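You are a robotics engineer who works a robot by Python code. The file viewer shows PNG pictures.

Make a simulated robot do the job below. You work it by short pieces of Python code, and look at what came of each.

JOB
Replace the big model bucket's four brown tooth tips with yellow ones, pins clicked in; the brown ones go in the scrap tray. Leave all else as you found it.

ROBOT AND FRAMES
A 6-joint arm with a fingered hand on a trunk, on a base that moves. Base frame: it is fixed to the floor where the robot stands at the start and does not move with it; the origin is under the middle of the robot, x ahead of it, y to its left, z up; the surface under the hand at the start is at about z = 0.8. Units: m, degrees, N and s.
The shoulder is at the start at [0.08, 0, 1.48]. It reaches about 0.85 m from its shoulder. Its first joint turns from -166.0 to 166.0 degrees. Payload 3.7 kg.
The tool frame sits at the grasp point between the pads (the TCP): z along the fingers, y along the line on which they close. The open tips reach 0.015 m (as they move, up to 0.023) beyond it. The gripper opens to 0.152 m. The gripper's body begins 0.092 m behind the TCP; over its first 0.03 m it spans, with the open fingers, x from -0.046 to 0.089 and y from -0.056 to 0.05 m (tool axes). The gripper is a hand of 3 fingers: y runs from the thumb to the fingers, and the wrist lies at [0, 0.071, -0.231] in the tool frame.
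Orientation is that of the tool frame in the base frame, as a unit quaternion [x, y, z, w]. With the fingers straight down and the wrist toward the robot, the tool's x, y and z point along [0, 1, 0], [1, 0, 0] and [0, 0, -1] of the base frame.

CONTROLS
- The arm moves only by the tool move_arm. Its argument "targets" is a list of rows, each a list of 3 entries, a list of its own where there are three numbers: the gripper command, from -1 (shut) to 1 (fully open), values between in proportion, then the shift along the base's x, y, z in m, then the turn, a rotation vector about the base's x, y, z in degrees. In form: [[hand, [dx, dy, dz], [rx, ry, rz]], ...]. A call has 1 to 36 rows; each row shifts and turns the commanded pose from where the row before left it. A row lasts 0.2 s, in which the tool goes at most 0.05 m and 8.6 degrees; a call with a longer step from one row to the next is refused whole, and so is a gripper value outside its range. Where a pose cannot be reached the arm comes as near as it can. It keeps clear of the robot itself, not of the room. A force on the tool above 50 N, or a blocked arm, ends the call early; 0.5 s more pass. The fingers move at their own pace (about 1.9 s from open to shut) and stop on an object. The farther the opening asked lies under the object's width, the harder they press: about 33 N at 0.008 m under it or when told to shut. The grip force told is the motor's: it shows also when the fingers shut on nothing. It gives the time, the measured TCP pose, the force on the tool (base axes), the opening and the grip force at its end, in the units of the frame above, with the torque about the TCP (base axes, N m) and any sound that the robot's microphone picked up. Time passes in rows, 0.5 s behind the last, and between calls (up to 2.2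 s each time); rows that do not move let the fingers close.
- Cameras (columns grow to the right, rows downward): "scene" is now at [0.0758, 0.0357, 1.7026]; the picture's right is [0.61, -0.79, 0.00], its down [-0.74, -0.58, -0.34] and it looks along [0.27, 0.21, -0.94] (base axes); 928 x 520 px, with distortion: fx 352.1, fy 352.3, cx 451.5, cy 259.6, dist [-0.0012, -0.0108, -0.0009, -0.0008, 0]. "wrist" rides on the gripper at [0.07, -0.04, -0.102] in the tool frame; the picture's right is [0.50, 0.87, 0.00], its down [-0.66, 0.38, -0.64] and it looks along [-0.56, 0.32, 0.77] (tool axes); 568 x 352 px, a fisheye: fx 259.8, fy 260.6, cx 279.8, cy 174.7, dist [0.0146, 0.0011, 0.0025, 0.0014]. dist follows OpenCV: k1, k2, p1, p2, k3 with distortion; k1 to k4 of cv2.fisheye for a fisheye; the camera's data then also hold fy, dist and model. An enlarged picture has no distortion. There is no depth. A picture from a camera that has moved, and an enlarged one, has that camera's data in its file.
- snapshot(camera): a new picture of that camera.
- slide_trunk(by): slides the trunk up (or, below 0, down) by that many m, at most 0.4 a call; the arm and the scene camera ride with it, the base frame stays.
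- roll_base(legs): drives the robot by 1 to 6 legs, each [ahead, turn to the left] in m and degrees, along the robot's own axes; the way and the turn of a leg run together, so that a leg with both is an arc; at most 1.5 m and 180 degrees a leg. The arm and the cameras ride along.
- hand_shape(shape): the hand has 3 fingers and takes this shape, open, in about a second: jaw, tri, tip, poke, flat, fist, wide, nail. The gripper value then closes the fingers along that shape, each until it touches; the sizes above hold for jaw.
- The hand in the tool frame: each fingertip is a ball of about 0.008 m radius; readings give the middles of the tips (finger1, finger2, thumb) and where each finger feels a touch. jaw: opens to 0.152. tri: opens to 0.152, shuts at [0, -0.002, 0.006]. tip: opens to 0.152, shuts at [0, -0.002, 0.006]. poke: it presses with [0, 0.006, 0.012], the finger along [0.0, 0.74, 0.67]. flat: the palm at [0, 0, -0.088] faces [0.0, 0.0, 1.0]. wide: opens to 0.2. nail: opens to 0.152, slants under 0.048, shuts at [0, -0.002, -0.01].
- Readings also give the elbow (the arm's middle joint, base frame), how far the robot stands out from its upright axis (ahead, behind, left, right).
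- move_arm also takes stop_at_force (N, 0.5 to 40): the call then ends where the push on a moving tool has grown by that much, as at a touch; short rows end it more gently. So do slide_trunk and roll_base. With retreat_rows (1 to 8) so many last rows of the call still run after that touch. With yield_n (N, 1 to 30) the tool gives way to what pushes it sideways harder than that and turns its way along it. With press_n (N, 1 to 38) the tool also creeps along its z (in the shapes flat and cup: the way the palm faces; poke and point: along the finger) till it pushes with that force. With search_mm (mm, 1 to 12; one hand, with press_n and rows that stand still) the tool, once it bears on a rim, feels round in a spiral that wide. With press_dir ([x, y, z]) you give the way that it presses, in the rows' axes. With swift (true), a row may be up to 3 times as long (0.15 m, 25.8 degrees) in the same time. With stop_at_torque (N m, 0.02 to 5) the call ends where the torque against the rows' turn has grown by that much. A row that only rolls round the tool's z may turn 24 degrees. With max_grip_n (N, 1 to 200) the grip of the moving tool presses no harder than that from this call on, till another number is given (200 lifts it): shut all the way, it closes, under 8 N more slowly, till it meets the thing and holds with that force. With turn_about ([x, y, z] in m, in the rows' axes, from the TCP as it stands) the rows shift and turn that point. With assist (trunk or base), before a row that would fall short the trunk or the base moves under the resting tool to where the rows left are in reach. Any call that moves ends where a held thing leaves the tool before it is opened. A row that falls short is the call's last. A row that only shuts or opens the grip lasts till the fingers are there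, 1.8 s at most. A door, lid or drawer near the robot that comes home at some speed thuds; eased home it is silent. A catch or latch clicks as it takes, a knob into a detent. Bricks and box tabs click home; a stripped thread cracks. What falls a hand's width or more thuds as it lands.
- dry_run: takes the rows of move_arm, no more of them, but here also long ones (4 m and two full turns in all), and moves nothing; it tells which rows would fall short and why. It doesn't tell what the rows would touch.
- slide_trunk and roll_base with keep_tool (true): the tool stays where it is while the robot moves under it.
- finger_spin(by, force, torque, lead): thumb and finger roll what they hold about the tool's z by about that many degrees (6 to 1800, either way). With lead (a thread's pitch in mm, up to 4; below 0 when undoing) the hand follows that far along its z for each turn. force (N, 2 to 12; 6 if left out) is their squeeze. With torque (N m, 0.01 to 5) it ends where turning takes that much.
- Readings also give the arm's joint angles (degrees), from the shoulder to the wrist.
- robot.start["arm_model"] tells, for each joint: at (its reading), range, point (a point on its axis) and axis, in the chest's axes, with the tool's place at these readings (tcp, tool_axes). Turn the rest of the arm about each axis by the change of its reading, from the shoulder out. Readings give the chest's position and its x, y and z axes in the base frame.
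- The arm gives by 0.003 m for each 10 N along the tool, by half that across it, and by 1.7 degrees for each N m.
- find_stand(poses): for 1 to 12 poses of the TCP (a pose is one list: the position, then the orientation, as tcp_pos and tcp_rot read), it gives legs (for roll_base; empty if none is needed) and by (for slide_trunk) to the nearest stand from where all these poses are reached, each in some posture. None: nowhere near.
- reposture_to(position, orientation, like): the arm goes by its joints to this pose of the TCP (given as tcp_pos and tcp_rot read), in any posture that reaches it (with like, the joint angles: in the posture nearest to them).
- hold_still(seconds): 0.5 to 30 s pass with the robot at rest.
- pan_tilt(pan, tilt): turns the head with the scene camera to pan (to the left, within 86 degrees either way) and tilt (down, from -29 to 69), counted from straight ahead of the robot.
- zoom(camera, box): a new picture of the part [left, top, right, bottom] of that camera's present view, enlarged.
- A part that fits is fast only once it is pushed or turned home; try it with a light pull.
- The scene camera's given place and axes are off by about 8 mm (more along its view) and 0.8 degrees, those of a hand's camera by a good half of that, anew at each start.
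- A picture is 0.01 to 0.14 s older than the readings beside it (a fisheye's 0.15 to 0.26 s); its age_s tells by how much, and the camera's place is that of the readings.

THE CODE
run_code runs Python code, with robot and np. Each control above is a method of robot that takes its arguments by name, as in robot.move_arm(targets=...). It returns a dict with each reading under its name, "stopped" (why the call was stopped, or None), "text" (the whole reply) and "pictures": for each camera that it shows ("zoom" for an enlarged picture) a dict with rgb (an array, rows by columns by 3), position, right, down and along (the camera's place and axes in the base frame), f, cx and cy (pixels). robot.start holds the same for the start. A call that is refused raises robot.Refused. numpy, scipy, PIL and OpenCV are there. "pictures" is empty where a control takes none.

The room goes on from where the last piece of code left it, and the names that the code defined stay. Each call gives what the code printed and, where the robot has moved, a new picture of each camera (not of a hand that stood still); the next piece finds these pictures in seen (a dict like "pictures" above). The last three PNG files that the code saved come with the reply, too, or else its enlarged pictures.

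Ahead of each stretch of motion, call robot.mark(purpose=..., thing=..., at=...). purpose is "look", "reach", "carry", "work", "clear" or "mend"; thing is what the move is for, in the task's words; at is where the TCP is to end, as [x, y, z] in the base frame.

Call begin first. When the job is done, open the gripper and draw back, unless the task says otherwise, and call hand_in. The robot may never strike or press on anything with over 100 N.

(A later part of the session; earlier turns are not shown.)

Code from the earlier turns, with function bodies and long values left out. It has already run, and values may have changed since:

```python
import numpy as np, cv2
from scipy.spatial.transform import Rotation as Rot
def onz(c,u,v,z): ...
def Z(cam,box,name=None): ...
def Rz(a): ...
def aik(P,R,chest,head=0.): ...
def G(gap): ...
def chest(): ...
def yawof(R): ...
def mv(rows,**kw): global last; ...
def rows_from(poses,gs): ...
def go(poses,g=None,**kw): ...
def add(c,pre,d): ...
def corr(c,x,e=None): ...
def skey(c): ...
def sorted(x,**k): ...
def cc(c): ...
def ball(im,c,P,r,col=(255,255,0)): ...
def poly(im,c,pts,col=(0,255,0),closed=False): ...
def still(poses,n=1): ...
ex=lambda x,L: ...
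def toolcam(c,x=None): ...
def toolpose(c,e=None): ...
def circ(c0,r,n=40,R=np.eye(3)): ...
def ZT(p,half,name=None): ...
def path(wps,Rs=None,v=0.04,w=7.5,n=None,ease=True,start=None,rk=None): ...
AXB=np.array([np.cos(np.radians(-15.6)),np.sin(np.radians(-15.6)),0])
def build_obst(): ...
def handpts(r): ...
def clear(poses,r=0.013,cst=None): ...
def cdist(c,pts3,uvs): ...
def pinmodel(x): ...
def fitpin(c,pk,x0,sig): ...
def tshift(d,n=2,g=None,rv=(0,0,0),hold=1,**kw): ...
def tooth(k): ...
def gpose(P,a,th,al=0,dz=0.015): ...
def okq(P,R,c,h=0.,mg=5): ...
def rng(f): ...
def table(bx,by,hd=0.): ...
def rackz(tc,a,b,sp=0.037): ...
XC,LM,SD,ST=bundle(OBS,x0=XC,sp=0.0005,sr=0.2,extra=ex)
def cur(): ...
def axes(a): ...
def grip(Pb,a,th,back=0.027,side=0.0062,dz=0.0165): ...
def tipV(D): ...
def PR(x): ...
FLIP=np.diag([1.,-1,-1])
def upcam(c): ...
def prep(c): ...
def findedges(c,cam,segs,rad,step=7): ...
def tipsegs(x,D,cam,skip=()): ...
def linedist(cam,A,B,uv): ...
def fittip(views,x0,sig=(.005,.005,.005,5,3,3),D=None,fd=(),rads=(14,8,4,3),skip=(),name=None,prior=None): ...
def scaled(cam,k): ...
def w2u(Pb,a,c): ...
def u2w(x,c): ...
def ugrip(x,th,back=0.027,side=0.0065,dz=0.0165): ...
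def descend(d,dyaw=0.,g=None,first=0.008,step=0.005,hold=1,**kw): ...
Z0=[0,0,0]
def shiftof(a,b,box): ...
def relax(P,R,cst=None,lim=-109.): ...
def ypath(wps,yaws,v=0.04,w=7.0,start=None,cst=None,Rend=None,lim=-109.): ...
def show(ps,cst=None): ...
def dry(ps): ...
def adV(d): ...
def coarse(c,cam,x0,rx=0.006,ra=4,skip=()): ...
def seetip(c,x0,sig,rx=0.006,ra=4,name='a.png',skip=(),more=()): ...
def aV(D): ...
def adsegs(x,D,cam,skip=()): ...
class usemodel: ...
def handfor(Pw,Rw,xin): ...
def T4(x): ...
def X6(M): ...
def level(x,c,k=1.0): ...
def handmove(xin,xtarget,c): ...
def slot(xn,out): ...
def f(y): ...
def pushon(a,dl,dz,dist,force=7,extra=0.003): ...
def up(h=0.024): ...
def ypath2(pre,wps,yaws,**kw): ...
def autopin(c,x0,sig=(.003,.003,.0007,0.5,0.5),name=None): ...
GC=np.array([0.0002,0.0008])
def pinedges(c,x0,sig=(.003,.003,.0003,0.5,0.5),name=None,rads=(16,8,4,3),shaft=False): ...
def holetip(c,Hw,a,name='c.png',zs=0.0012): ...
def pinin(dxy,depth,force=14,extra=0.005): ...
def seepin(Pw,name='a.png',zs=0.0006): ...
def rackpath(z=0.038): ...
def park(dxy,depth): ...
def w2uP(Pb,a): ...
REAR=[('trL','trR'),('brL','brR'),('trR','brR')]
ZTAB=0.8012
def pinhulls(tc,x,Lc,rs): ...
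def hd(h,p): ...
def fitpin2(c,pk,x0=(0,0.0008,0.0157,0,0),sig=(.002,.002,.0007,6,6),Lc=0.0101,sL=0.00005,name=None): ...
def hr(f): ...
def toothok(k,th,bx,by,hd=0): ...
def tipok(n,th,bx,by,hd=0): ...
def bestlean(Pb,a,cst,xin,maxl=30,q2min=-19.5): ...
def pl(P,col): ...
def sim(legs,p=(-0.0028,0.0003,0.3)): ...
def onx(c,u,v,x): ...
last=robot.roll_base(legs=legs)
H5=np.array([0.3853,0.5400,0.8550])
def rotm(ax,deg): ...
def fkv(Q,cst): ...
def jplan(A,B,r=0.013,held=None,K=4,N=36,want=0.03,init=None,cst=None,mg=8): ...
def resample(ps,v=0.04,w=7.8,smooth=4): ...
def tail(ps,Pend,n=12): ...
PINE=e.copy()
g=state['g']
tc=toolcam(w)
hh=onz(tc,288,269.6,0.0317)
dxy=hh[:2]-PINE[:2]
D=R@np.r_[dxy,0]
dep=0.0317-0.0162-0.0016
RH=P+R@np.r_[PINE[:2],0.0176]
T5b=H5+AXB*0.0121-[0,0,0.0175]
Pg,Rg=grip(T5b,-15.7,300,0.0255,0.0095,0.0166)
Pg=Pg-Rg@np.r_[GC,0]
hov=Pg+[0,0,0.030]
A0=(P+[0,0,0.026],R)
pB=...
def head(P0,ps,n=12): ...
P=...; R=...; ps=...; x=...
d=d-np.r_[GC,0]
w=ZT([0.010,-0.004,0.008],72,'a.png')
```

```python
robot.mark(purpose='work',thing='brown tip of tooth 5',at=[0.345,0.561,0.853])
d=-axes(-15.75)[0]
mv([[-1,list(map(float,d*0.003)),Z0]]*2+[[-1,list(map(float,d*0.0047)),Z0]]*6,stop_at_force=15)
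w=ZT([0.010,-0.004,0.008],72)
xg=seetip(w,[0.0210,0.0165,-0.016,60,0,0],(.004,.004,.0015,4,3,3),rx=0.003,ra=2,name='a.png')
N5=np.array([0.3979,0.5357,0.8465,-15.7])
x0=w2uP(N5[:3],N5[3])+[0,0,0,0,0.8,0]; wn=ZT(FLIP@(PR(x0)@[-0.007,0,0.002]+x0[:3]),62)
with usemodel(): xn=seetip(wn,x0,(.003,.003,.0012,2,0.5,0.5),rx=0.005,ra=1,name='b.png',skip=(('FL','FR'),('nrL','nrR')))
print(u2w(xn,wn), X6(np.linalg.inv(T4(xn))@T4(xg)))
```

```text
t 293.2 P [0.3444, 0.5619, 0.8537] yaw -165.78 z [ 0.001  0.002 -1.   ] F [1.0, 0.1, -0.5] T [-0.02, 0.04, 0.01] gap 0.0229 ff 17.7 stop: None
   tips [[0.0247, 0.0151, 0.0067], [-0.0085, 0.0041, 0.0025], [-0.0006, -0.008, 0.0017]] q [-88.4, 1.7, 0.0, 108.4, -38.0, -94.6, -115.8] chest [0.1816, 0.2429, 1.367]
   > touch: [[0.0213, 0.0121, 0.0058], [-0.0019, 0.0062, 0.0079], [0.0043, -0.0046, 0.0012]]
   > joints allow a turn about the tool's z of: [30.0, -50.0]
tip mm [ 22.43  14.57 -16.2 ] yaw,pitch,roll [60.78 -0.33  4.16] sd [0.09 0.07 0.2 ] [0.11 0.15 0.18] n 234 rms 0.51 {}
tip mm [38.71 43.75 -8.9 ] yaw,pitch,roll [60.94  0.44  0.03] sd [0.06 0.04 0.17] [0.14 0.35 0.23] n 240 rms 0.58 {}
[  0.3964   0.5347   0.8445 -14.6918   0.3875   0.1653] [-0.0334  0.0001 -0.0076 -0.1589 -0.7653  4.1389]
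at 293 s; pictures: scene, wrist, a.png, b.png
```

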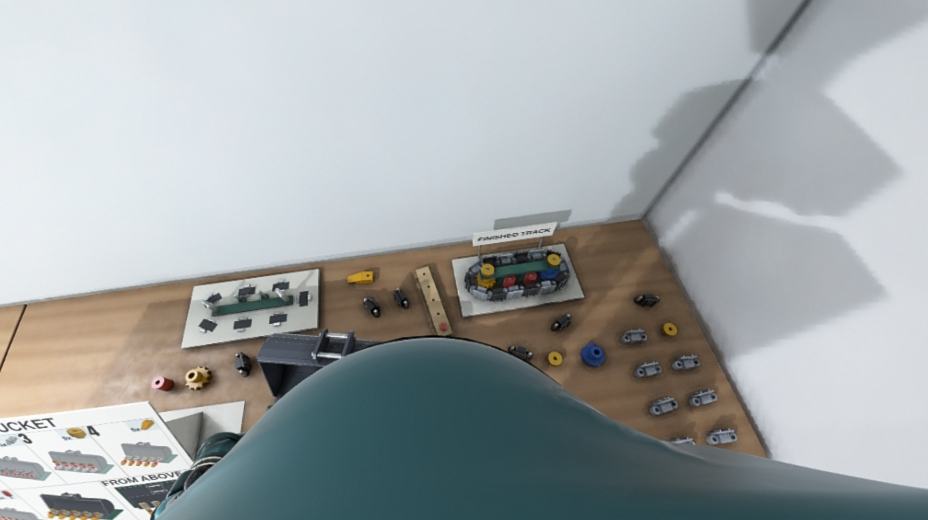

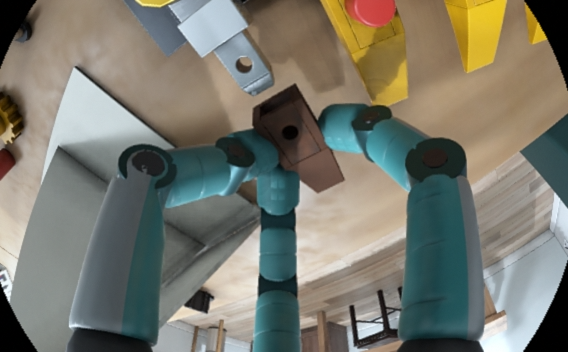

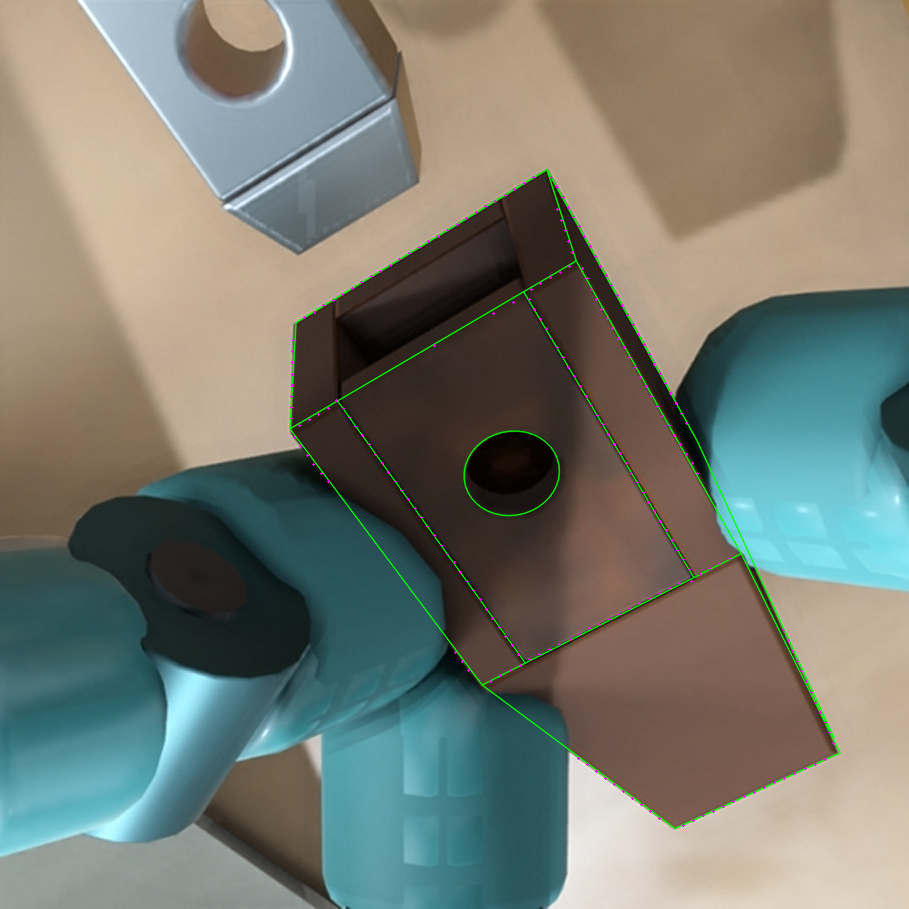

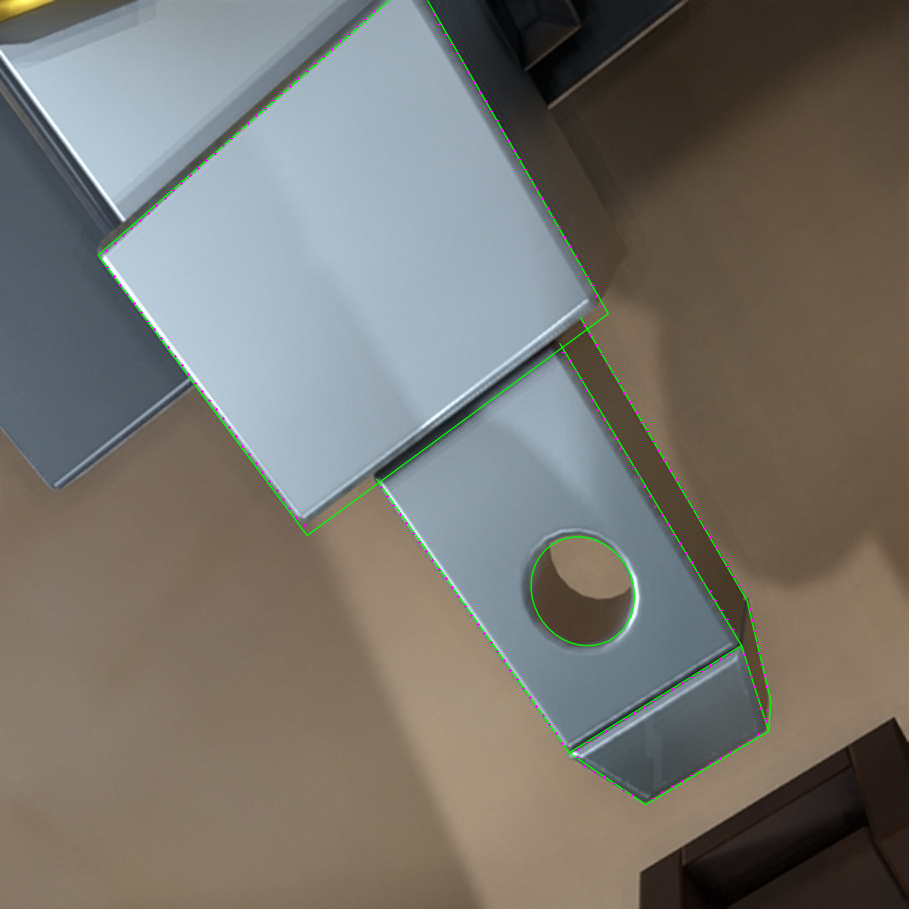

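```python
N5=np.array([0.3966,0.5349,0.8452,-15.4]); xb5=xg.copy()
def tipsph(x):
    return np.array([np.r_[FLIP@(PR(x)@np.array(p)+x[:3]),r] for p,r in [([-0.009,0,0.009],0.015),([-0.028,0,0.009],0.014),([-0.045,0,0.005],0.012),([-0.06,0,0.002],0.010)]])
for nm,Pb,a in [('120',[0.198,0.0715,0.835],120),('130',[0.195,0.063,0.835],130),('140',[0.193,0.053,0.835],140),('175',[0.187,0.023,0.835],175)]:
    b=bestlean(Pb,a,chest(),xg,q2min=-30); print(nm,None if b is None else (b[0],b[1],b[2],yawof(b[3]),b[4]))
    Ph,Rh=handfor(Pb,Rz(a),xg); print('   level',aik(Ph,Rh,*chest())[0].round(0))
```

```text
120 (np.float64(16.0), np.int64(90), array([0.198 , 0.0486, 0.8506]), -29.313645115349324, array([  95.,  -21.,  130.,  -33., -110.,  -73.]))
   level [  93.   -9.  119.  -40. -125.  -84.]
130 (np.float64(12.0), np.int64(90), array([0.1997, 0.0395, 0.8512]), -19.991853154742365, array([  91.,  -18.,  127.,  -36., -110.,  -82.]))
   level [  91.   -9.  119.  -41. -120.  -91.]
140 (np.float64(6.0), np.int64(90), array([0.2023, 0.0291, 0.8511]), -10.567600509222657, array([  89.,  -13.,  124.,  -39., -110.,  -93.]))
   level [  89.   -9.  119.  -41. -115.  -97.]
175 (np.float64(0.0), 0, array([0.2093, 0.0074, 0.8504]), 24.135933934149246, array([  86.,  -12.,  122.,  -36.,  -96., -121.]))
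   level [  86.  -12.  122.  -36.  -96. -121.]
at 293 s; pictures: none, as the robot has not moved
```

```python
Pb=np.array([0.1945,0.059,0.848]); a=134.
ctr=Pb-axes(a)[0]*0.028; L=Rot.from_rotvec(np.radians(12)*np.array([-1,0,0])).as_matrix()
Ph,Rh=handfor(ctr+L@(Pb-ctr),L@Rz(a),xg); print(Ph,yawof(Rh),aik(Ph,Rh,*chest())[0].round(0))
P,R=cur(); TS=tipsph(xg)
A0=(P+[0,0,0.012],R)
p1=jplan(A0,(Ph,Rh),r=0.022,held=TS,K=5,N=44,init=[([0.40,0.52,0.97],185),([0.52,0.42,1.05],165),([0.55,0.22,1.0],130),([0.45,0.08,0.93],80),([0.33,0.02,0.88],30)])
show(resample(p1)[::2])
p2=jplan(A0,(Ph,Rh),r=0.022,held=TS,K=5,N=44,init=[([0.35,0.48,0.90],185),([0.39,0.39,0.90],150),([0.45,0.22,0.89],115),([0.40,0.09,0.89],70),([0.30,0.03,0.88],25)])
show(resample(p2)[::2]); print(len(resample(p1)),len(resample(p2)))
```

```text
[0.2011 0.0359 0.8644] -16.051590819134052 [  90.  -17.  130.  -38. -110.  -87.]
cost 13.92 len 1.010 min clearance 0.029 (mid 0.029) margin 4.8 elbow x 0.005
[0.3436 0.5618 0.866 ] yaw -166 tilt 0 [ -89.    2.  111.  -38.  -97. -117.]
[0.3739 0.5603 0.9002] yaw -171 tilt 5 [ -86.    3.  116.  -42. -100. -119.]
[0.4263 0.5437 0.9577] yaw 179 tilt 12 [ -80.    4.  126.  -49. -104. -122.]
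[0.4813 0.5135 1.0065] yaw 166 tilt 19 [ -72.    6.  133.  -54. -106. -125.]
[0.5391 0.4708 1.0403] yaw 152 tilt 24 [ -61.    9.  137.  -57. -107. -126.]
[0.5846 0.4075 1.0474] yaw 136 tilt 26 [ -49.    9.  138.  -58. -107. -122.]
[0.5931 0.335  1.0183] yaw 121 tilt 26 [ -38.    3.  139.  -56. -107. -114.]
[0.574  0.2682 0.9798] yaw 108 tilt 24 [ -27.   -5.  139.  -53. -107. -104.]
[0.542  0.2066 0.9478] yaw 93 tilt 21 [ -14.  -11.  139.  -48. -107.  -97.]
[0.5042 0.1543 0.9257] yaw 78 tilt 19 [   1.  -15.  139.  -43. -107.  -93.]
[0.4586 0.1113 0.9096] yaw 63 tilt 17 [  17.  -18.  139.  -39. -107.  -91.]
[0.4061 0.08   0.8969] yaw 48 tilt 16 [  33.  -21.  139.  -37. -106.  -90.]
[0.3533 0.0599 0.8865] yaw 32 tilt 15 [  48.  -22.  138.  -35. -106.  -89.]
[0.3038 0.0463 0.8778] yaw 16 tilt 13 [  63.  -22.  136.  -35. -107.  -89.]
[0.2552 0.0372 0.8705] yaw 1 tilt 12 [  76.  -20.  133.  -36. -108.  -88.]
[0.21   0.0353 0.8652] yaw -13 tilt 10 [  88.  -18.  130.  -37. -110.  -87.]
cost 18.57 len 0.837 min clearance 0.027 (mid 0.027) margin 4.8 elbow x 0.005
[0.3436 0.5618 0.866 ] yaw -166 tilt 0 [ -89.    2.  111.  -38.  -97. -117.]
[0.3513 0.52   0.8826] yaw -162 tilt 7 [ -92.   -3.  118.  -45. -100. -123.]
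[0.3634 0.4478 0.9132] yaw -155 tilt 19 [ -99.  -11.  129.  -56. -104. -133.]
[0.3789 0.3861 0.9424] yaw -145 tilt 32 [-107.  -19.  136.  -66. -106. -143.]
[0.4139 0.3357 0.9847] yaw -141 tilt 46 [-109.  -24.  139.  -78. -107. -153.]
[0.4396 0.3028 1.013 ] yaw -153 tilt 52 [ -98.  -23.  139.  -86. -107. -156.]
[0.4545 0.2721 1.0274] yaw -168 tilt 53 [ -85.  -20.  139.  -91. -107. -155.]
[0.4636 0.2386 1.0333] yaw 175 tilt 52 [ -72.  -18.  138.  -93. -107. -152.]
[0.4665 0.2018 1.0299] yaw 157 tilt 49 [ -58.  -17.  138.  -93. -107. -147.]
[0.4619 0.1638 1.0183] yaw 137 tilt 45 [ -44.  -16.  138.  -91. -107. -140.]
[0.4495 0.1274 1.002 ] yaw 118 tilt 40 [ -30.  -17.  138.  -87. -107. -132.]
[0.4299 0.0947 0.9841] yaw 100 tilt 35 [ -16.  -18.  138.  -81. -107. -124.]
[0.4041 0.0663 0.9667] yaw 82 tilt 30 [  -1.  -18.  138.  -76. -107. -117.]
[0.3738 0.0439 0.9497] yaw 66 tilt 25 [  14.  -19.  138.  -70. -106. -111.]
[0.3408 0.0285 0.9331] yaw 51 tilt 20 [  28.  -19.  137.  -64. -106. -106.]
[0.3072 0.0203 0.9167] yaw 36 tilt 16 [  43.  -19.  136.  -58. -106. -101.]
[0.2747 0.0188 0.9006] yaw 21 tilt 13 [  56.  -19.  135.  -52. -107.  -97.]
[0.2442 0.0225 0.8854] yaw 7 tilt 10 [  70.  -18.  133.  -46. -108.  -93.]
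[0.2161 0.0302 0.8716] yaw -8 tilt 9 [  83.  -18.  131.  -41. -109.  -89.]
[0.2011 0.0359 0.8644] yaw -16 tilt 10 [  90.  -17.  130.  -38. -110.  -87.]
32 39
at 293 s; pictures: none, as the robot has not moved
```

```python
p1=jplan((P+[0,0,0.022],R),(Ph,Rh),r=0.022,held=TS,K=5,N=44,init=[([0.40,0.52,0.97],185),([0.52,0.42,1.05],165),([0.55,0.22,1.0],130),([0.45,0.08,0.93],80),([0.33,0.02,0.88],30)])
ps=resample(head(P,p1),v=0.042,w=8.0); print(len(ps)); show(ps[:4])
print('lowest',[round(float(min((TS[:,:3]@r.T+p)[:,2]-TS[:,3])),3) for p,r in ps[-10:]])
if dry(ps):
    robot.mark(purpose='carry',thing='brown tip of tooth 5',at=[float(v) for v in Ph-[0,0,0.012]])
    go(still(ps,min(3,37-len(ps))))
    w=ZT([0.0,0.0,0.045],130,'a.png'); print(cur())
```

```text
cost 13.96 len 0.997 min clearance 0.028 (mid 0.029) margin 4.8 elbow x 0.005
33
[0.3436 0.5618 0.854 ] yaw -166 tilt 0 [ -89.    2.  108.  -38.  -95. -116.]
[0.3436 0.5618 0.8684] yaw -166 tilt 0 [ -89.    2.  111.  -38.  -97. -117.]
[0.3616 0.5618 0.8937] yaw -168 tilt 2 [ -87.    3.  115.  -40. -100. -120.]
[0.3907 0.5577 0.9224] yaw -172 tilt 6 [ -84.    4.  119.  -43. -102. -123.]
lowest [0.869, 0.864, 0.86, 0.856, 0.852, 0.848, 0.845, 0.842, 0.84, 0.839]
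dry: every row is in reach
t 300.3 P [0.2023, 0.0347, 0.8636] yaw -16.16 z [ 0.056 -0.162 -0.985] F [0.9, 0.3, -0.3] T [-0.01, 0.0, 0.01] gap 0.0226 ff 17.6 stop: None
   tips [[0.0247, 0.0151, 0.0067], [-0.008, 0.0045, 0.0018], [-0.0001, -0.0079, 0.0005]] q [89.7, -17.2, 0.0, 129.6, -37.7, -110.5, -86.0] chest [0.1818, 0.2425, 1.3669]
   > mean force: [-0.27, -0.04, -0.16]
   > touch: [[0.0214, 0.0127, 0.0062], [-0.0017, 0.0048, 0.007], [0.0026, -0.0051, 0.0026]]
   > joints allow a turn about the tool's z of: [0.0, -80.0]
(array([0.2009, 0.0354, 0.8645]), array([[ 0.2872,  0.9562,  0.0562],
       [ 0.9479, -0.2752, -0.1605],
       [-0.138 ,  0.0994, -0.9854]]))
at 300 s; pictures: scene, wrist, a.png
```

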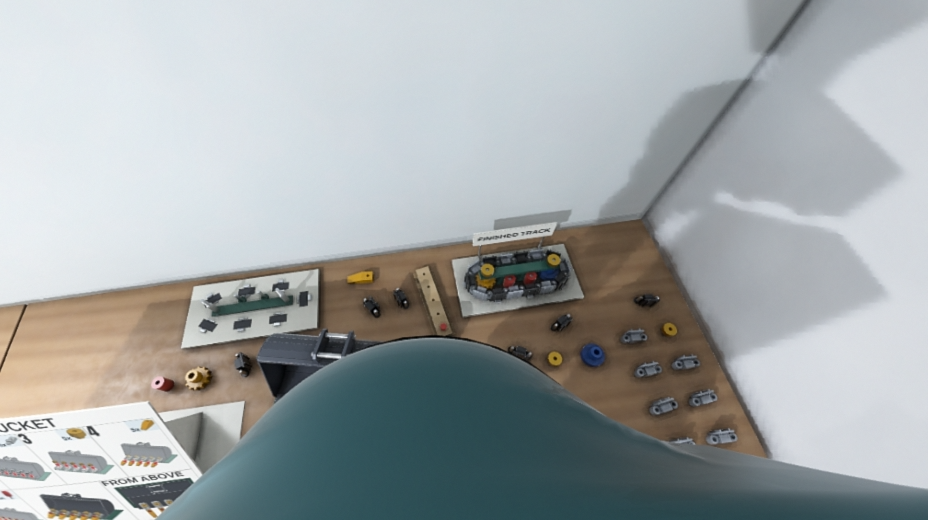

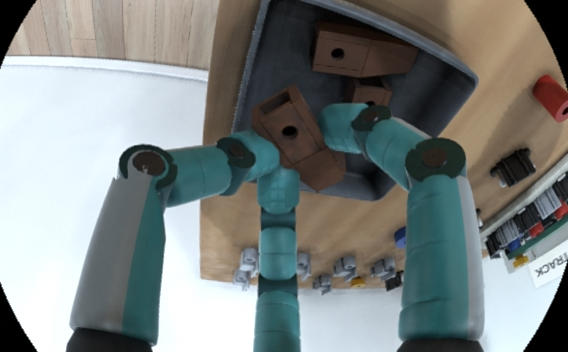

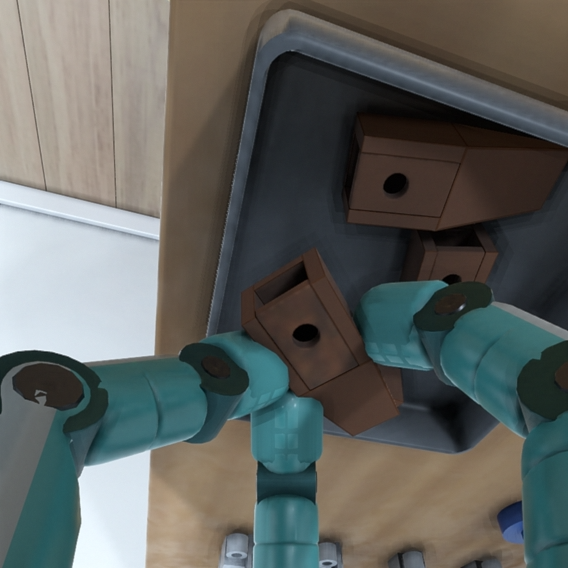

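```python
ww=corr(w,XC)
for n,(u,v,z) in dict(b2a=(360,152,.823),b2b=(349,209,.823),b2bb=(347,224,.805),b1a=(436,250,.823),b1b=(497,253,.823),rimin1=(270,65,.832),rimin2=(233,210,.832),rimin3=(213,320,.832),floor1=(243,200,.805),floor2=(225,300,.805)).items(): print(n,onz(ww,u,v,z))
xw=u2w(xg,w); print(xw)
for p in ([0,0.0115,0],[0,-0.0115,0],[-0.0653,0.009,0],[-0.0653,-0.009,0]): print((PR(xw)@p+xw[:3]).round(4))
P,R=cur()
for t in last['fingertips']:
    t=np.array(t); u=np.r_[t[:2]/np.linalg.norm(t[:2]),0]; print((P+R@t).round(4),(P+R@(t+u*0.016+[0,0,-0.023])).round(4))
```

```text
b2a [0.2106 0.0841 0.823 ]
b2b [0.2129 0.0691 0.823 ]
b2bb [0.2186 0.0563 0.805 ]
b1a [0.2437 0.0631 0.823 ]
b1b [0.263  0.0666 0.823 ]
rimin1 [0.1836 0.0985 0.832 ]
rimin2 [0.1804 0.0656 0.832 ]
rimin3 [0.1791 0.0272 0.832 ]
floor1 [0.183  0.0561 0.805 ]
floor2 [0.1823 0.0157 0.805 ]
[  0.1946   0.0583   0.844  134.6263   8.5362   8.3352]
[0.1863 0.0505 0.8457]
[0.2029 0.0662 0.8424]
[0.2335 0.0063 0.855 ]
[0.2464 0.0185 0.8524]
[0.2228 0.0535 0.856 ] [0.2334 0.0679 0.8776]
[0.203  0.0262 0.8643] [0.2052 0.0146 0.8897]
[0.1933 0.0374 0.8633] [0.1767 0.0453 0.8844]
at 300 s; pictures: none, as the robot has not moved
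```

```python
mv([[-1,[0.002,0.001,-0.005],Z0],[-1,[0,0,-0.004],Z0],[-1,[0,0,-0.002],Z0]],stop_at_force=3)
robot.mark(purpose='clear',thing='brown tip of tooth 5',at=[0.203,0.036,0.853])
mv([[G(0.038),Z0,Z0],[G(0.044),Z0,Z0],[G(0.046),Z0,Z0]],max_grip_n=200)
w=ZT([0.0,0.0,0.04],130,'a.png')
zA=Z('scene',[320,240,420,330],'b.png')
```

```text
t 301.3 P [0.2046, 0.0355, 0.853] yaw -16.08 z [ 0.057 -0.164 -0.985] F [-0.4, 0.1, -0.3] T [0.01, -0.01, -0.02] gap 0.0226 ff 18.2 stop: None
   tips [[0.0247, 0.0151, 0.0067], [-0.008, 0.0045, 0.0018], [-0.0001, -0.0079, 0.0005]] q [89.0, -17.9, 0.0, 127.7, -37.1, -108.8, -83.8] chest [0.1818, 0.2427, 1.367]
   > touch: [[0.0211, 0.0121, 0.0063], [-0.0015, 0.005, 0.0067], [0.0028, -0.0049, 0.0016]]
   > joints allow a turn about the tool's z of: [10.0, -80.0]
t 303.1 P [0.2045, 0.0354, 0.8529] yaw -16.08 z [ 0.057 -0.164 -0.985] F [-1.0, 0.3, -1.5] T [-0.04, 0.02, 0.0] gap 0.0453 ff 0.1 stop: None
   tips [[0.0264, 0.0156, 0.0054], [-0.0275, 0.0157, 0.0055], [0.0006, -0.0309, 0.0056]] q [89.0, -17.9, 0.0, 127.7, -37.2, -108.8, -83.8] chest [0.1817, 0.2426, 1.367]
   > mean force: [0.09, 0.04, -0.08]
   > joints allow a turn about the tool's z of: [10.0, -80.0]
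at 303 s; pictures: scene, wrist, a.png, b.png
```

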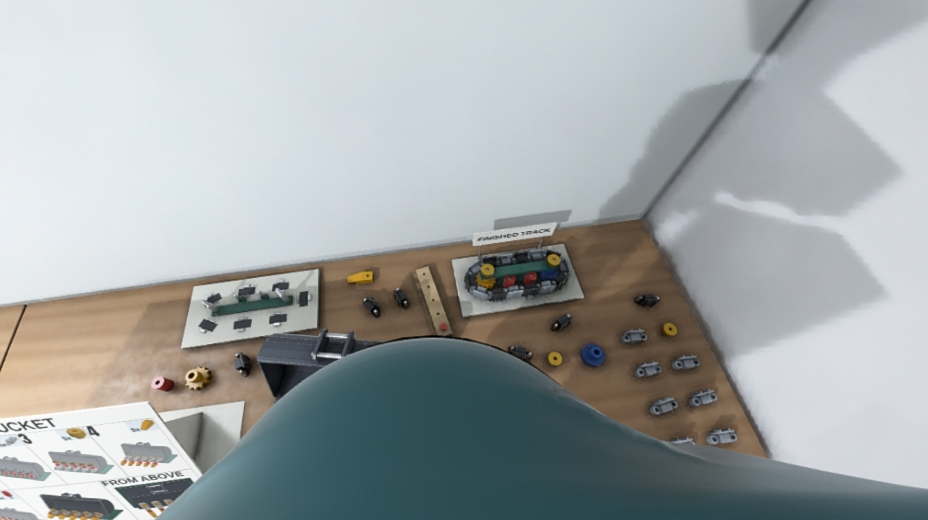

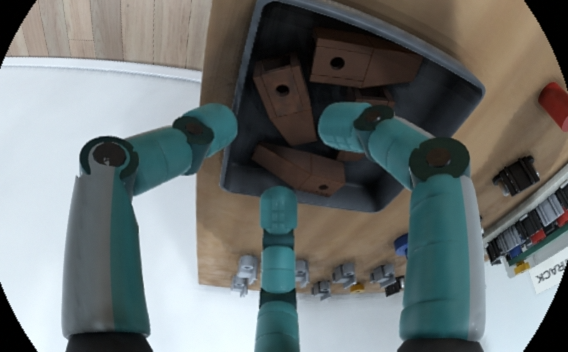

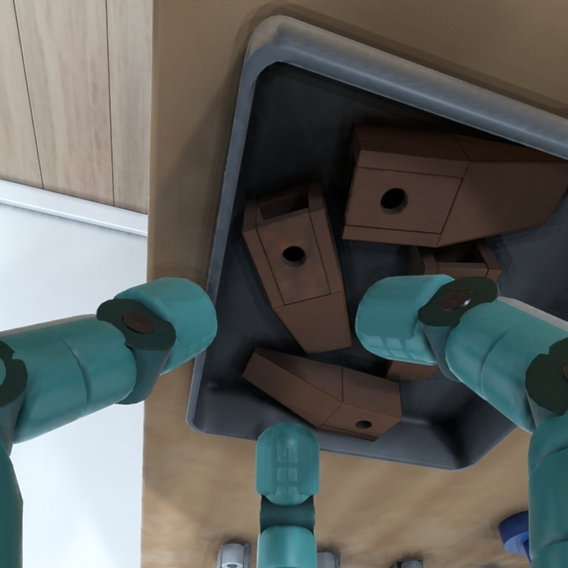

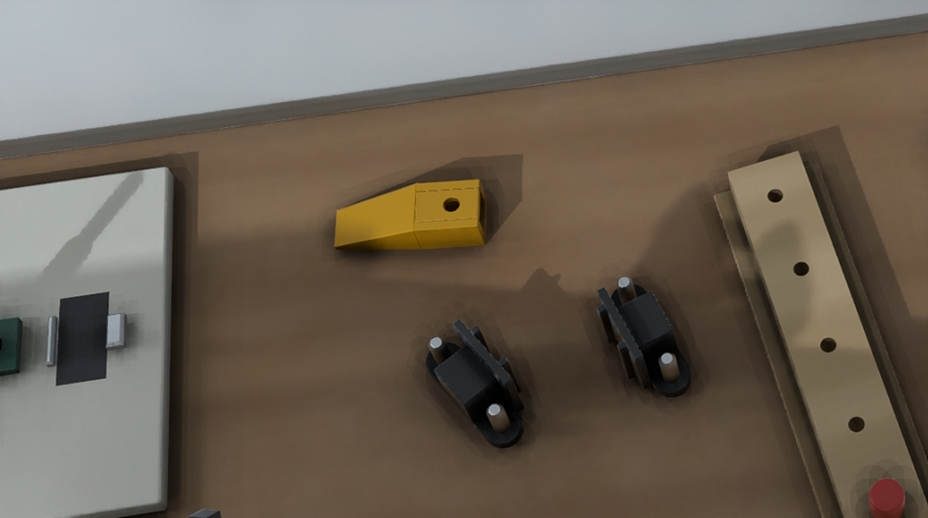

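```python
print(zA['position'])
pin=onz(zA,887,495,0.8197+0.014); print('pin top',pin,RH); dS=(RH-pin)*[1,1,0]
for n,(u,v,z) in dict(edge=(430,98,0),strip=(430,83,0),edgeL=(200,132,0),stripL=(200,115,0),rearnearbot=(484,245,0),rearfartop=(480,180,.018),rearneartop=(479,217,.018),hole=(451,205,.018),pointnear=(335,248,0),pointfar=(336,209,.002),l1plate=(458,322,.025),l1pin=(436,343,.02),l1plate2=(520,395,.025),l2pin=(626,284,.02),l2plate=(602,290,.025),board=(173,172,0.005)).items(): print(n,(onz(zA,u,v,ZTAB+z)+dS).round(4))
e2=onz(zA,430,98,ZTAB); s2=onz(zA,430,83,ZTAB); cx2,cz2=zA['position'][0],zA['position'][2]
# strip top from two views, relative to the table's edge
m1=(0.7926-0.101)/(1.6741-ZTAB); m2=(e2[0]-cx2)/(cz2-ZTAB); w1=0.7992-0.7926; w2_=s2[0]-e2[0]
depth=(w2_-w1)/(m1-m2); print('slopes',m1,m2,'widths',w1,w2_,'depth under the top',depth,'wall beyond edge',w1+m1*depth)
```

```text
[0.2815 0.228  1.6019]
pin top [0.5498 0.1924 0.8337] [0.5474 0.1914 0.8197]
edge [0.7864 0.3598 0.8012]
strip [0.7944 0.3592 0.8012]
edgeL [0.789  0.4636 0.8012]
stripL [0.7981 0.4634 0.8012]
rearnearbot [0.7063 0.3423 0.8012]
rearfartop [0.7288 0.3386 0.8192]
rearneartop [0.7107 0.3406 0.8192]
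hole [0.7189 0.352  0.8192]
pointnear [0.7178 0.4066 0.8012]
pointfar [0.736  0.4047 0.8032]
l1plate [0.6593 0.3525 0.8262]
l1pin [0.6539 0.3631 0.8212]
l1plate2 [0.6216 0.3303 0.8262]
l2pin [0.6653 0.2819 0.8212]
l2plate [0.662  0.2918 0.8262]
board [0.7674 0.4743 0.8062]
slopes 0.7923015236567763 0.6336704961963429 widths 0.00660000000000005 0.00805103139799379 depth under the top 0.00914721048727787 wall beyond edge 0.013847348806279549
at 303 s; pictures: none, as the robot has not moved
```

```python
Aw=np.array([0.7177,0.3410,ZTAB]); aA=-97.7
PgA,RgA=grip(Aw,aA,300,0.0255,0.0095,0.0168); PgA=PgA-RgA@np.r_[GC,0]; hov=PgA+[-0.004,0,0.036]
P,R=cur()
pA=jplan((P+[0,0,0.018],R),(hov+[-0.006,-0.006,0.012],RgA),r=0.033,K=5,N=44,want=0.035,init=[([0.30,0.03,0.89],15),([0.42,0.07,0.90],50),([0.54,0.13,0.91],80),([0.64,0.21,0.91],98),([0.70,0.30,0.89],108)])
ps=resample(tail(head(P,pA),hov),v=0.042,w=8.0); show(ps[::2]+ps[-1:]); clear(ps[2:],0.033); print(len(ps)); dry(ps)
print('max x of hand',max((handpts(0.033)[:,:3]@r.T+p)[:,0].__add__(handpts(0.033)[:,3]).max() for p,r in ps))
```

```text
cost 6.10 len 0.652 min clearance 0.024 (mid 0.034) margin 3.2 elbow x 0.013
[0.2032 0.036  0.8537] yaw -16 tilt 10 [  90.  -18.  128.  -37. -108.  -85.]
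[0.2193 0.0353 0.8722] yaw -10 tilt 10 [  84.  -18.  132.  -39. -111.  -87.]
[0.2626 0.0377 0.8748] yaw 6 tilt 11 [  69.  -21.  134.  -40. -108.  -87.]
[0.3063 0.0427 0.8788] yaw 21 tilt 11 [  54.  -22.  135.  -42. -107.  -88.]
[0.3562 0.0499 0.8836] yaw 37 tilt 11 [  40.  -21.  134.  -44. -106.  -90.]
[0.414  0.065  0.8893] yaw 53 tilt 11 [  26.  -17.  132.  -46. -107.  -94.]
[0.4778 0.0928 0.8956] yaw 69 tilt 10 [  13.  -11.  129.  -47. -107.  -99.]
[0.5464 0.1384 0.8982] yaw 84 tilt 9 [   1.   -3.  122.  -48. -107. -104.]
[0.6071 0.1961 0.894 ] yaw 95 tilt 6 [  -9.    6.  110.  -47. -107. -105.]
[0.6598 0.2612 0.8883] yaw 104 tilt 1 [ -15.   18.   94.  -43. -107. -105.]
[0.7063 0.3295 0.8749] yaw 110 tilt 1 [ -22.   28.   75.  -41. -101.  -99.]
[0.727  0.3643 0.854 ] yaw 112 tilt 0 [-25.  33.  62. -40. -94. -92.]
[0.727  0.3643 0.854 ] yaw 112 tilt 0 [-25.  33.  62. -40. -94. -92.]
clearance (np.float64(0.0183), 20, 38, array([0.727, 0.364, 0.979]), array([0.797, 0.36 , 0.98 ]))
23
dry: every row is in reach
max x of hand 0.7800044438086045
at 303 s; pictures: scene, wrist
```

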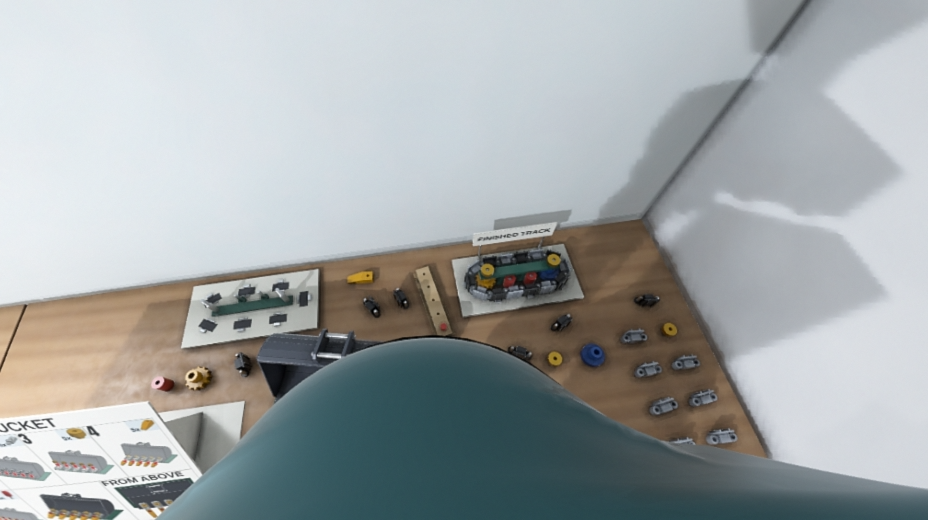

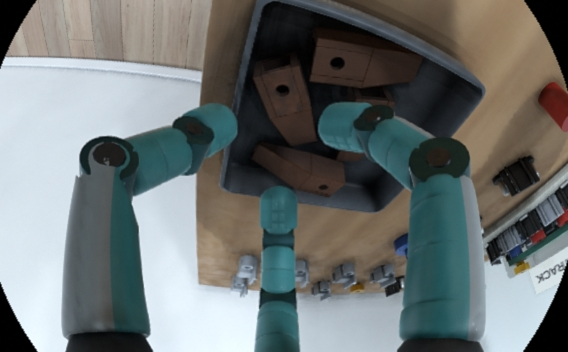

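```python
robot.mark(purpose='reach',thing='last spare yellow tip',at=[float(v) for v in PgA])
go(still(ps,3),G(0.048))
P,R=cur(); print(P); w=ZT(R.T@(Aw-axes(aA)[0]*0.028+[0,0,0.01]-P),80)
x=seetip(w,w2uP(Aw,aA)+[0,0,0,0,0.8,0],(.006,.006,.0012,4,0.7,0.7),rx=0.008,ra=4,name='a.png'); print(u2w(x,w))
print(ugrip(x,300,0.0255,0.0095,0.0168))
w2=Z('wrist',[0,120,260,352],'b.png')
```

```text
t 308.2 P [0.7295, 0.3643, 0.8529] yaw 112.01 z [-0.     0.002 -1.   ] F [0.1, 0.3, 0.4] T [-0.03, 0.02, -0.05] gap 0.0472 ff 0.0 stop: None
   tips [[0.0271, 0.0158, 0.0059], [-0.0283, 0.0157, 0.0054], [0.0, -0.032, 0.007]] q [-24.7, 33.6, 0.0, 59.9, -40.0, -93.6, -91.4] chest [0.1816, 0.2428, 1.367]
   > mean force: [0.34, 0.03, -0.15]
   > joints allow a turn about the tool's z of: [50.0, -70.0]
[0.7275 0.3651 0.8537]
tip mm [ 21.17  22.34 -51.78] yaw,pitch,roll [61.47 -0.    0.27] sd [0.13 0.09 0.3 ] [0.13 0.2  0.24] n 233 rms 0.35 {}
[  0.7158   0.337    0.8018 -96.6235   0.0407   0.0201]
(array([ 0.0006, -0.0045,  0.035 ]), np.float64(1.4683416128036697))
at 308 s; pictures: scene, wrist, a.png, b.png
```

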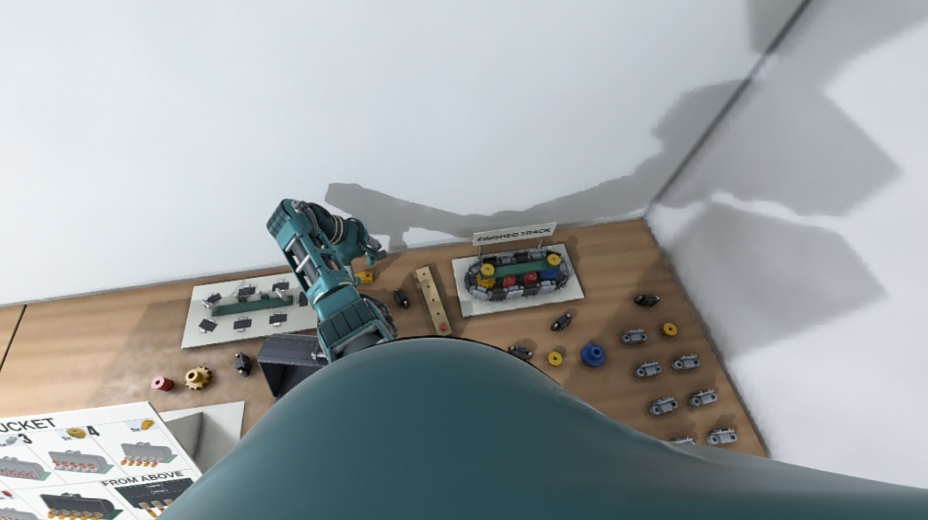

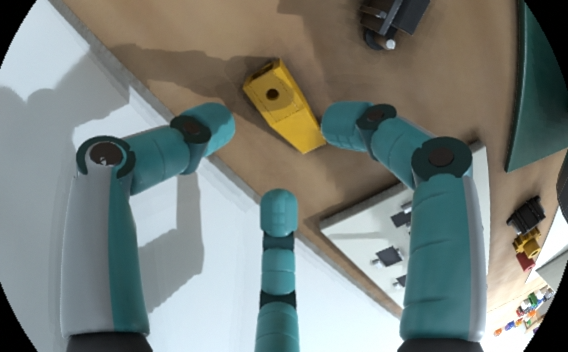

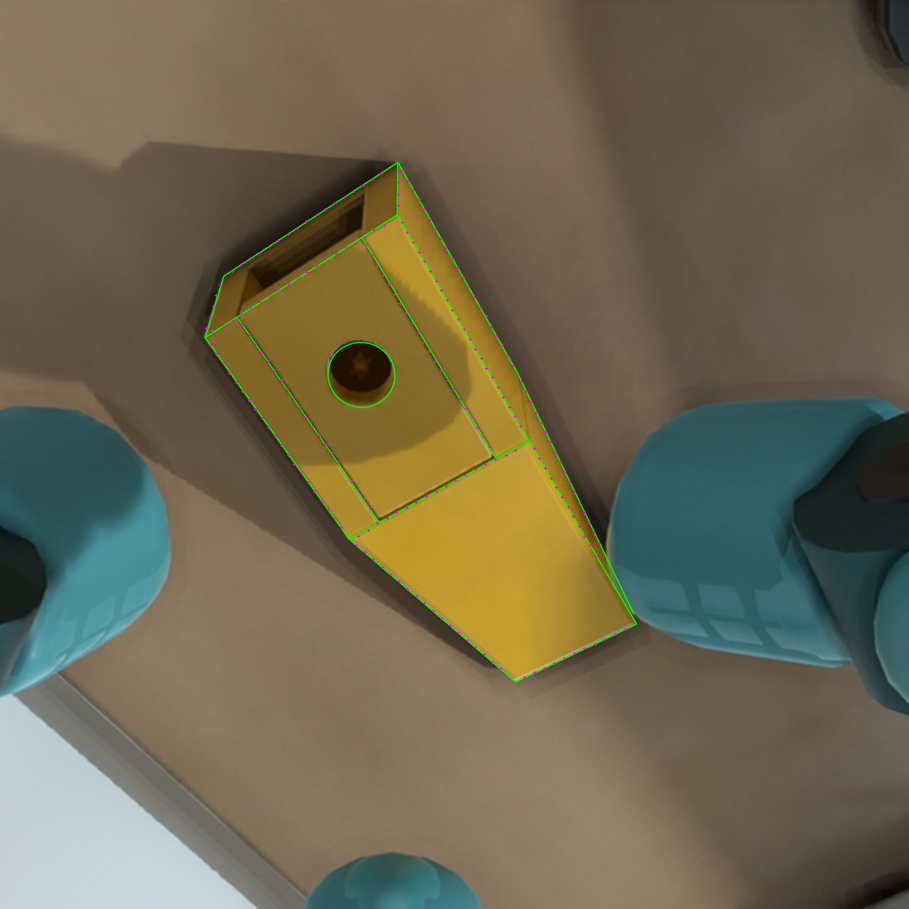

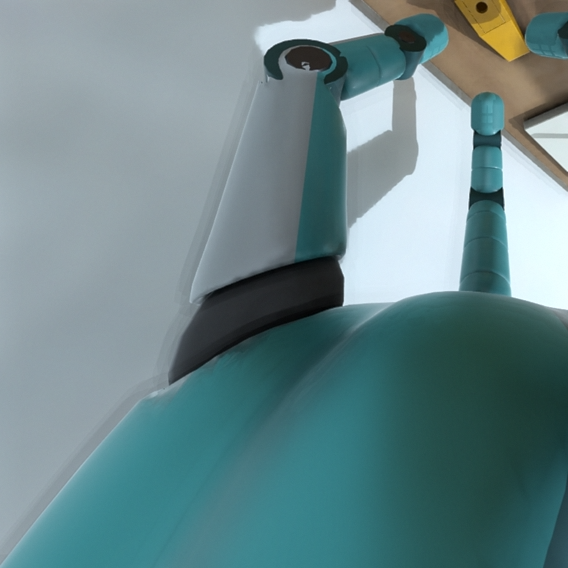

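```python
d,dy=ugrip(x,300,0.025,0.0095,0.0165); d=d-np.r_[GC,0]
descend(d,dy,first=0.008,step=0.006,stop_at_force=3,hold=0)
if last['stopped'] is None:
    mv([[-1,Z0,Z0]]*5,max_grip_n=18)
w=ZT([0.010,-0.004,0.008],72)
xg=seetip(w,[0.0215,0.0165,-0.0165,60,0,0],(.004,.004,.0015,4,3,3),rx=0.003,ra=3,name='a.png'); print(u2w(xg,w))
```

```text
t 310.1 P [0.7299, 0.3594, 0.8184] yaw 113.65 z [-0.002 -0.    -1.   ] F [-0.4, 0.8, -0.8] T [0.0, -0.01, 0.02] gap 0.0472 ff 0.1 stop: None
   tips [[0.0271, 0.0158, 0.0059], [-0.0283, 0.0157, 0.0054], [0.0, -0.032, 0.007]] q [-24.0, 34.0, 0.0, 51.6, -40.0, -86.0, -88.2] chest [0.1819, 0.2428, 1.367]
   > joints allow a turn about the tool's z of: [30.0, -70.0]
t 312.0 P [0.7296, 0.3592, 0.8186] yaw 113.65 z [-0.004  0.001 -1.   ] F [0.1, 0.1, 0.5] T [0.07, 0.01, -0.03] gap 0.0287 ff 17.8 stop: None
   tips [[0.0225, 0.0136, 0.0072], [-0.0131, 0.0071, 0.0026], [0.0004, -0.0149, 0.0014]] q [-24.0, 33.9, 0.0, 51.8, -39.9, -86.0, -88.3] chest [0.1818, 0.2427, 1.367]
   > mean force: [0.11, -0.07, 0.4]
   > touch: [[0.0176, 0.0104, 0.0064], [-0.0082, 0.0097, 0.0081], [0.0054, -0.0118, 0.0031]]
   > joints allow a turn about the tool's z of: [30.0, -70.0]
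tip mm [ 20.81  15.7  -16.71] yaw,pitch,roll [58.7   0.01  1.95] sd [0.09 0.07 0.19] [0.08 0.12 0.18] n 257 rms 0.42 {}
[  0.7173   0.3374   0.8015 -97.6481   0.0954   1.7715]
at 312 s; pictures: scene, wrist, a.png
```

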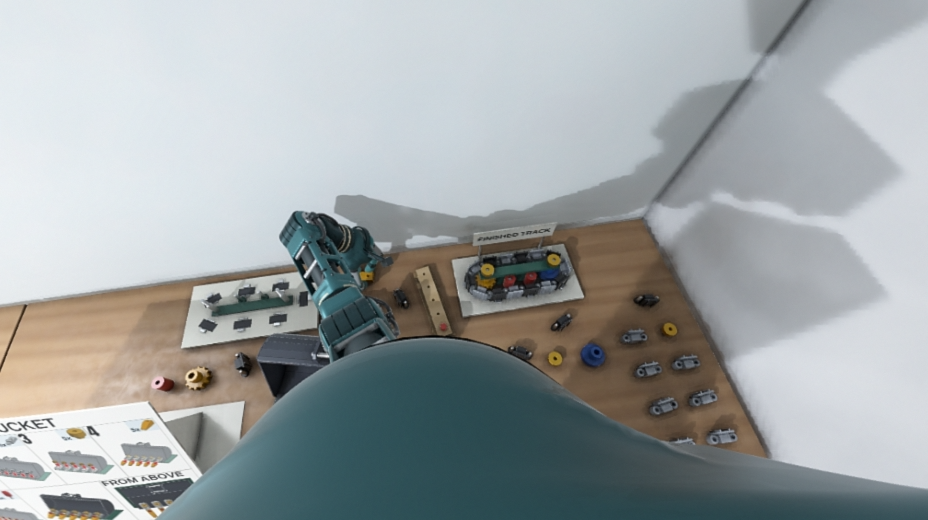

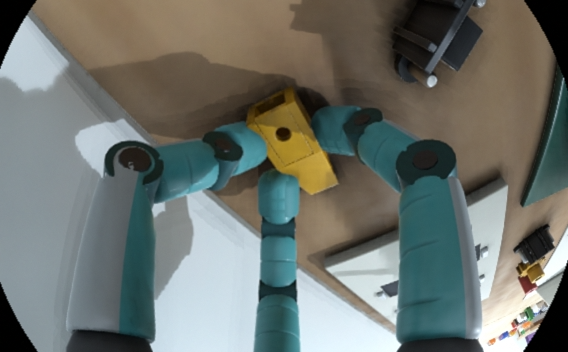

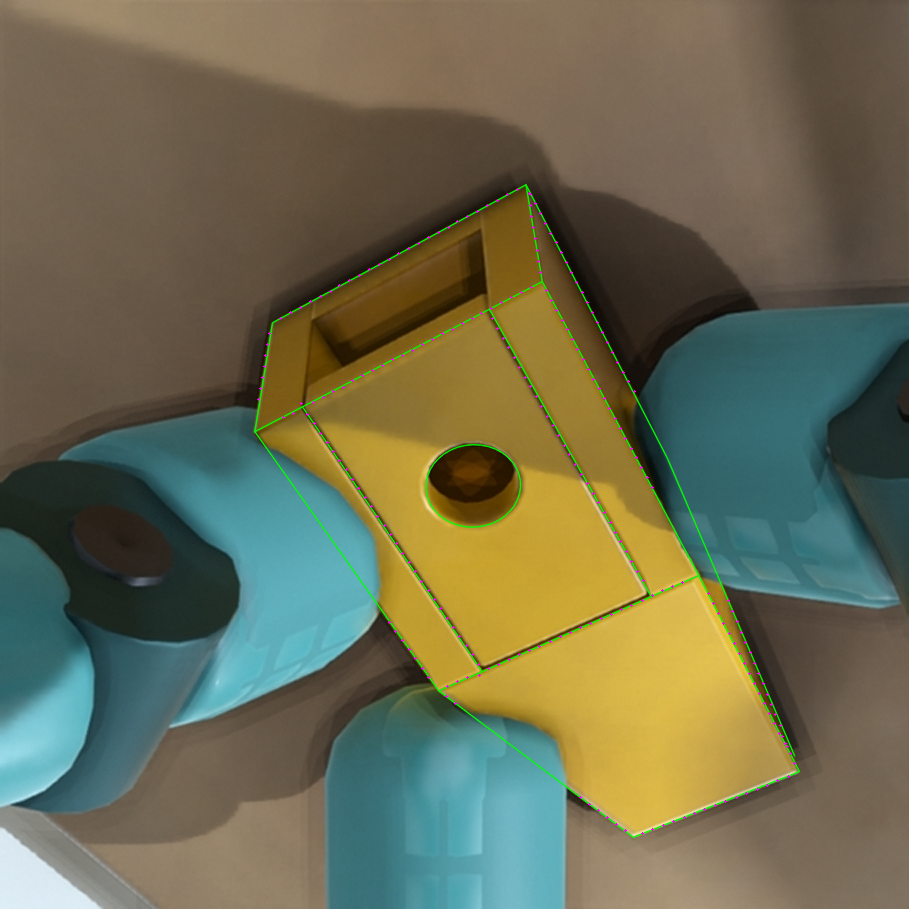

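```python
u5,l5=axes(N5[3]); xin=xg+[0,0,0.0005,0,-0.8,1.0]
Ph,Rh=handfor(N5[:3]-u5*0.036-[0,0,0.0085],Rz(N5[3]),xin); print(Ph,yawof(Rh),Rh[:,2],aik(Ph,Rh,*chest())[0].round(0)); clear([(Ph,Rh),(Ph+u5*0.036,Rh)],0.025)
P,R=cur(); TS=tipsph(xg)
p3=jplan((P+[-0.002,0,0.03],R),(Ph+[0,0,0.04],Rh),r=0.022,held=TS,K=4,N=40,want=0.035,init=[([0.70,0.39,0.92],120),([0.62,0.45,1.02],145),([0.50,0.51,1.03],170),([0.39,0.55,0.95],188)])
full=tail(head(P,p3),Ph,24); ps=resample(full,v=0.04); show(ps); clear(ps[2:],0.022); dry(ps)
```

```text
[0.3415 0.5609 0.8527] -164.15872456564162 [-0.0269 -0.046  -0.9986] [ -88.    3.  107.  -36.  -96. -119.]
clearance (np.float64(0.0265), 1, 28, array([0.414, 0.563, 0.871]), array([0.431, 0.528, 0.866]))
cost 3.67 len 0.558 min clearance 0.018 (mid 0.034) margin 8.0 elbow x 0.082
[0.729  0.3598 0.8189] yaw 114 tilt 0 [-24.  33.  53. -40. -87. -88.]
[0.7281 0.3598 0.8323] yaw 114 tilt 0 [-24.  33.  57. -40. -89. -91.]
[0.7234 0.369  0.8591] yaw 116 tilt 0 [-26.  31.  66. -40. -94. -96.]
[0.71   0.3919 0.887 ] yaw 123 tilt 1 [ -29.   29.   76.  -41.  -97. -103.]
[0.6931 0.4126 0.9148] yaw 129 tilt 2 [ -33.   27.   85.  -42. -100. -109.]
[0.6746 0.4322 0.9423] yaw 136 tilt 3 [ -36.   25.   93.  -42. -103. -116.]
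[0.6544 0.4519 0.9685] yaw 142 tilt 5 [ -40.   24.  101.  -43. -105. -122.]
[0.6299 0.4718 0.9904] yaw 149 tilt 7 [ -45.   23.  108.  -44. -106. -127.]
[0.5996 0.4903 1.0053] yaw 156 tilt 9 [ -50.   21.  115.  -45. -107. -131.]
[0.5653 0.5056 1.0134] yaw 162 tilt 11 [ -56.   18.  121.  -46. -107. -133.]
[0.5289 0.5179 1.0153] yaw 168 tilt 12 [ -62.   15.  126.  -47. -107. -134.]
[0.4924 0.5286 1.0095] yaw 174 tilt 12 [ -68.   12.  129.  -48. -107. -135.]
[0.458  0.5386 0.9956] yaw 179 tilt 11 [ -74.   10.  129.  -47. -107. -133.]
[0.4266 0.5477 0.9754] yaw -176 tilt 8 [ -78.    8.  127.  -46. -107. -132.]
[0.3979 0.5553 0.9509] yaw -171 tilt 5 [ -82.    7.  123.  -43. -106. -129.]
[0.3709 0.5602 0.9239] yaw -168 tilt 2 [ -85.    6.  119.  -40. -105. -127.]
[0.3445 0.5611 0.8959] yaw -164 tilt 3 [ -88.    5.  114.  -37. -103. -124.]
[0.3415 0.5609 0.8662] yaw -164 tilt 3 [ -88.    4.  109.  -37.  -99. -120.]
[0.3415 0.5609 0.8527] yaw -164 tilt 3 [ -88.    3.  107.  -36.  -96. -119.]
clearance (np.float64(0.0226), 0, 38, array([0.723, 0.369, 0.984]), array([0.797, 0.37 , 0.98 ]))
dry: every row is in reach
at 312 s; pictures: scene, wrist
```

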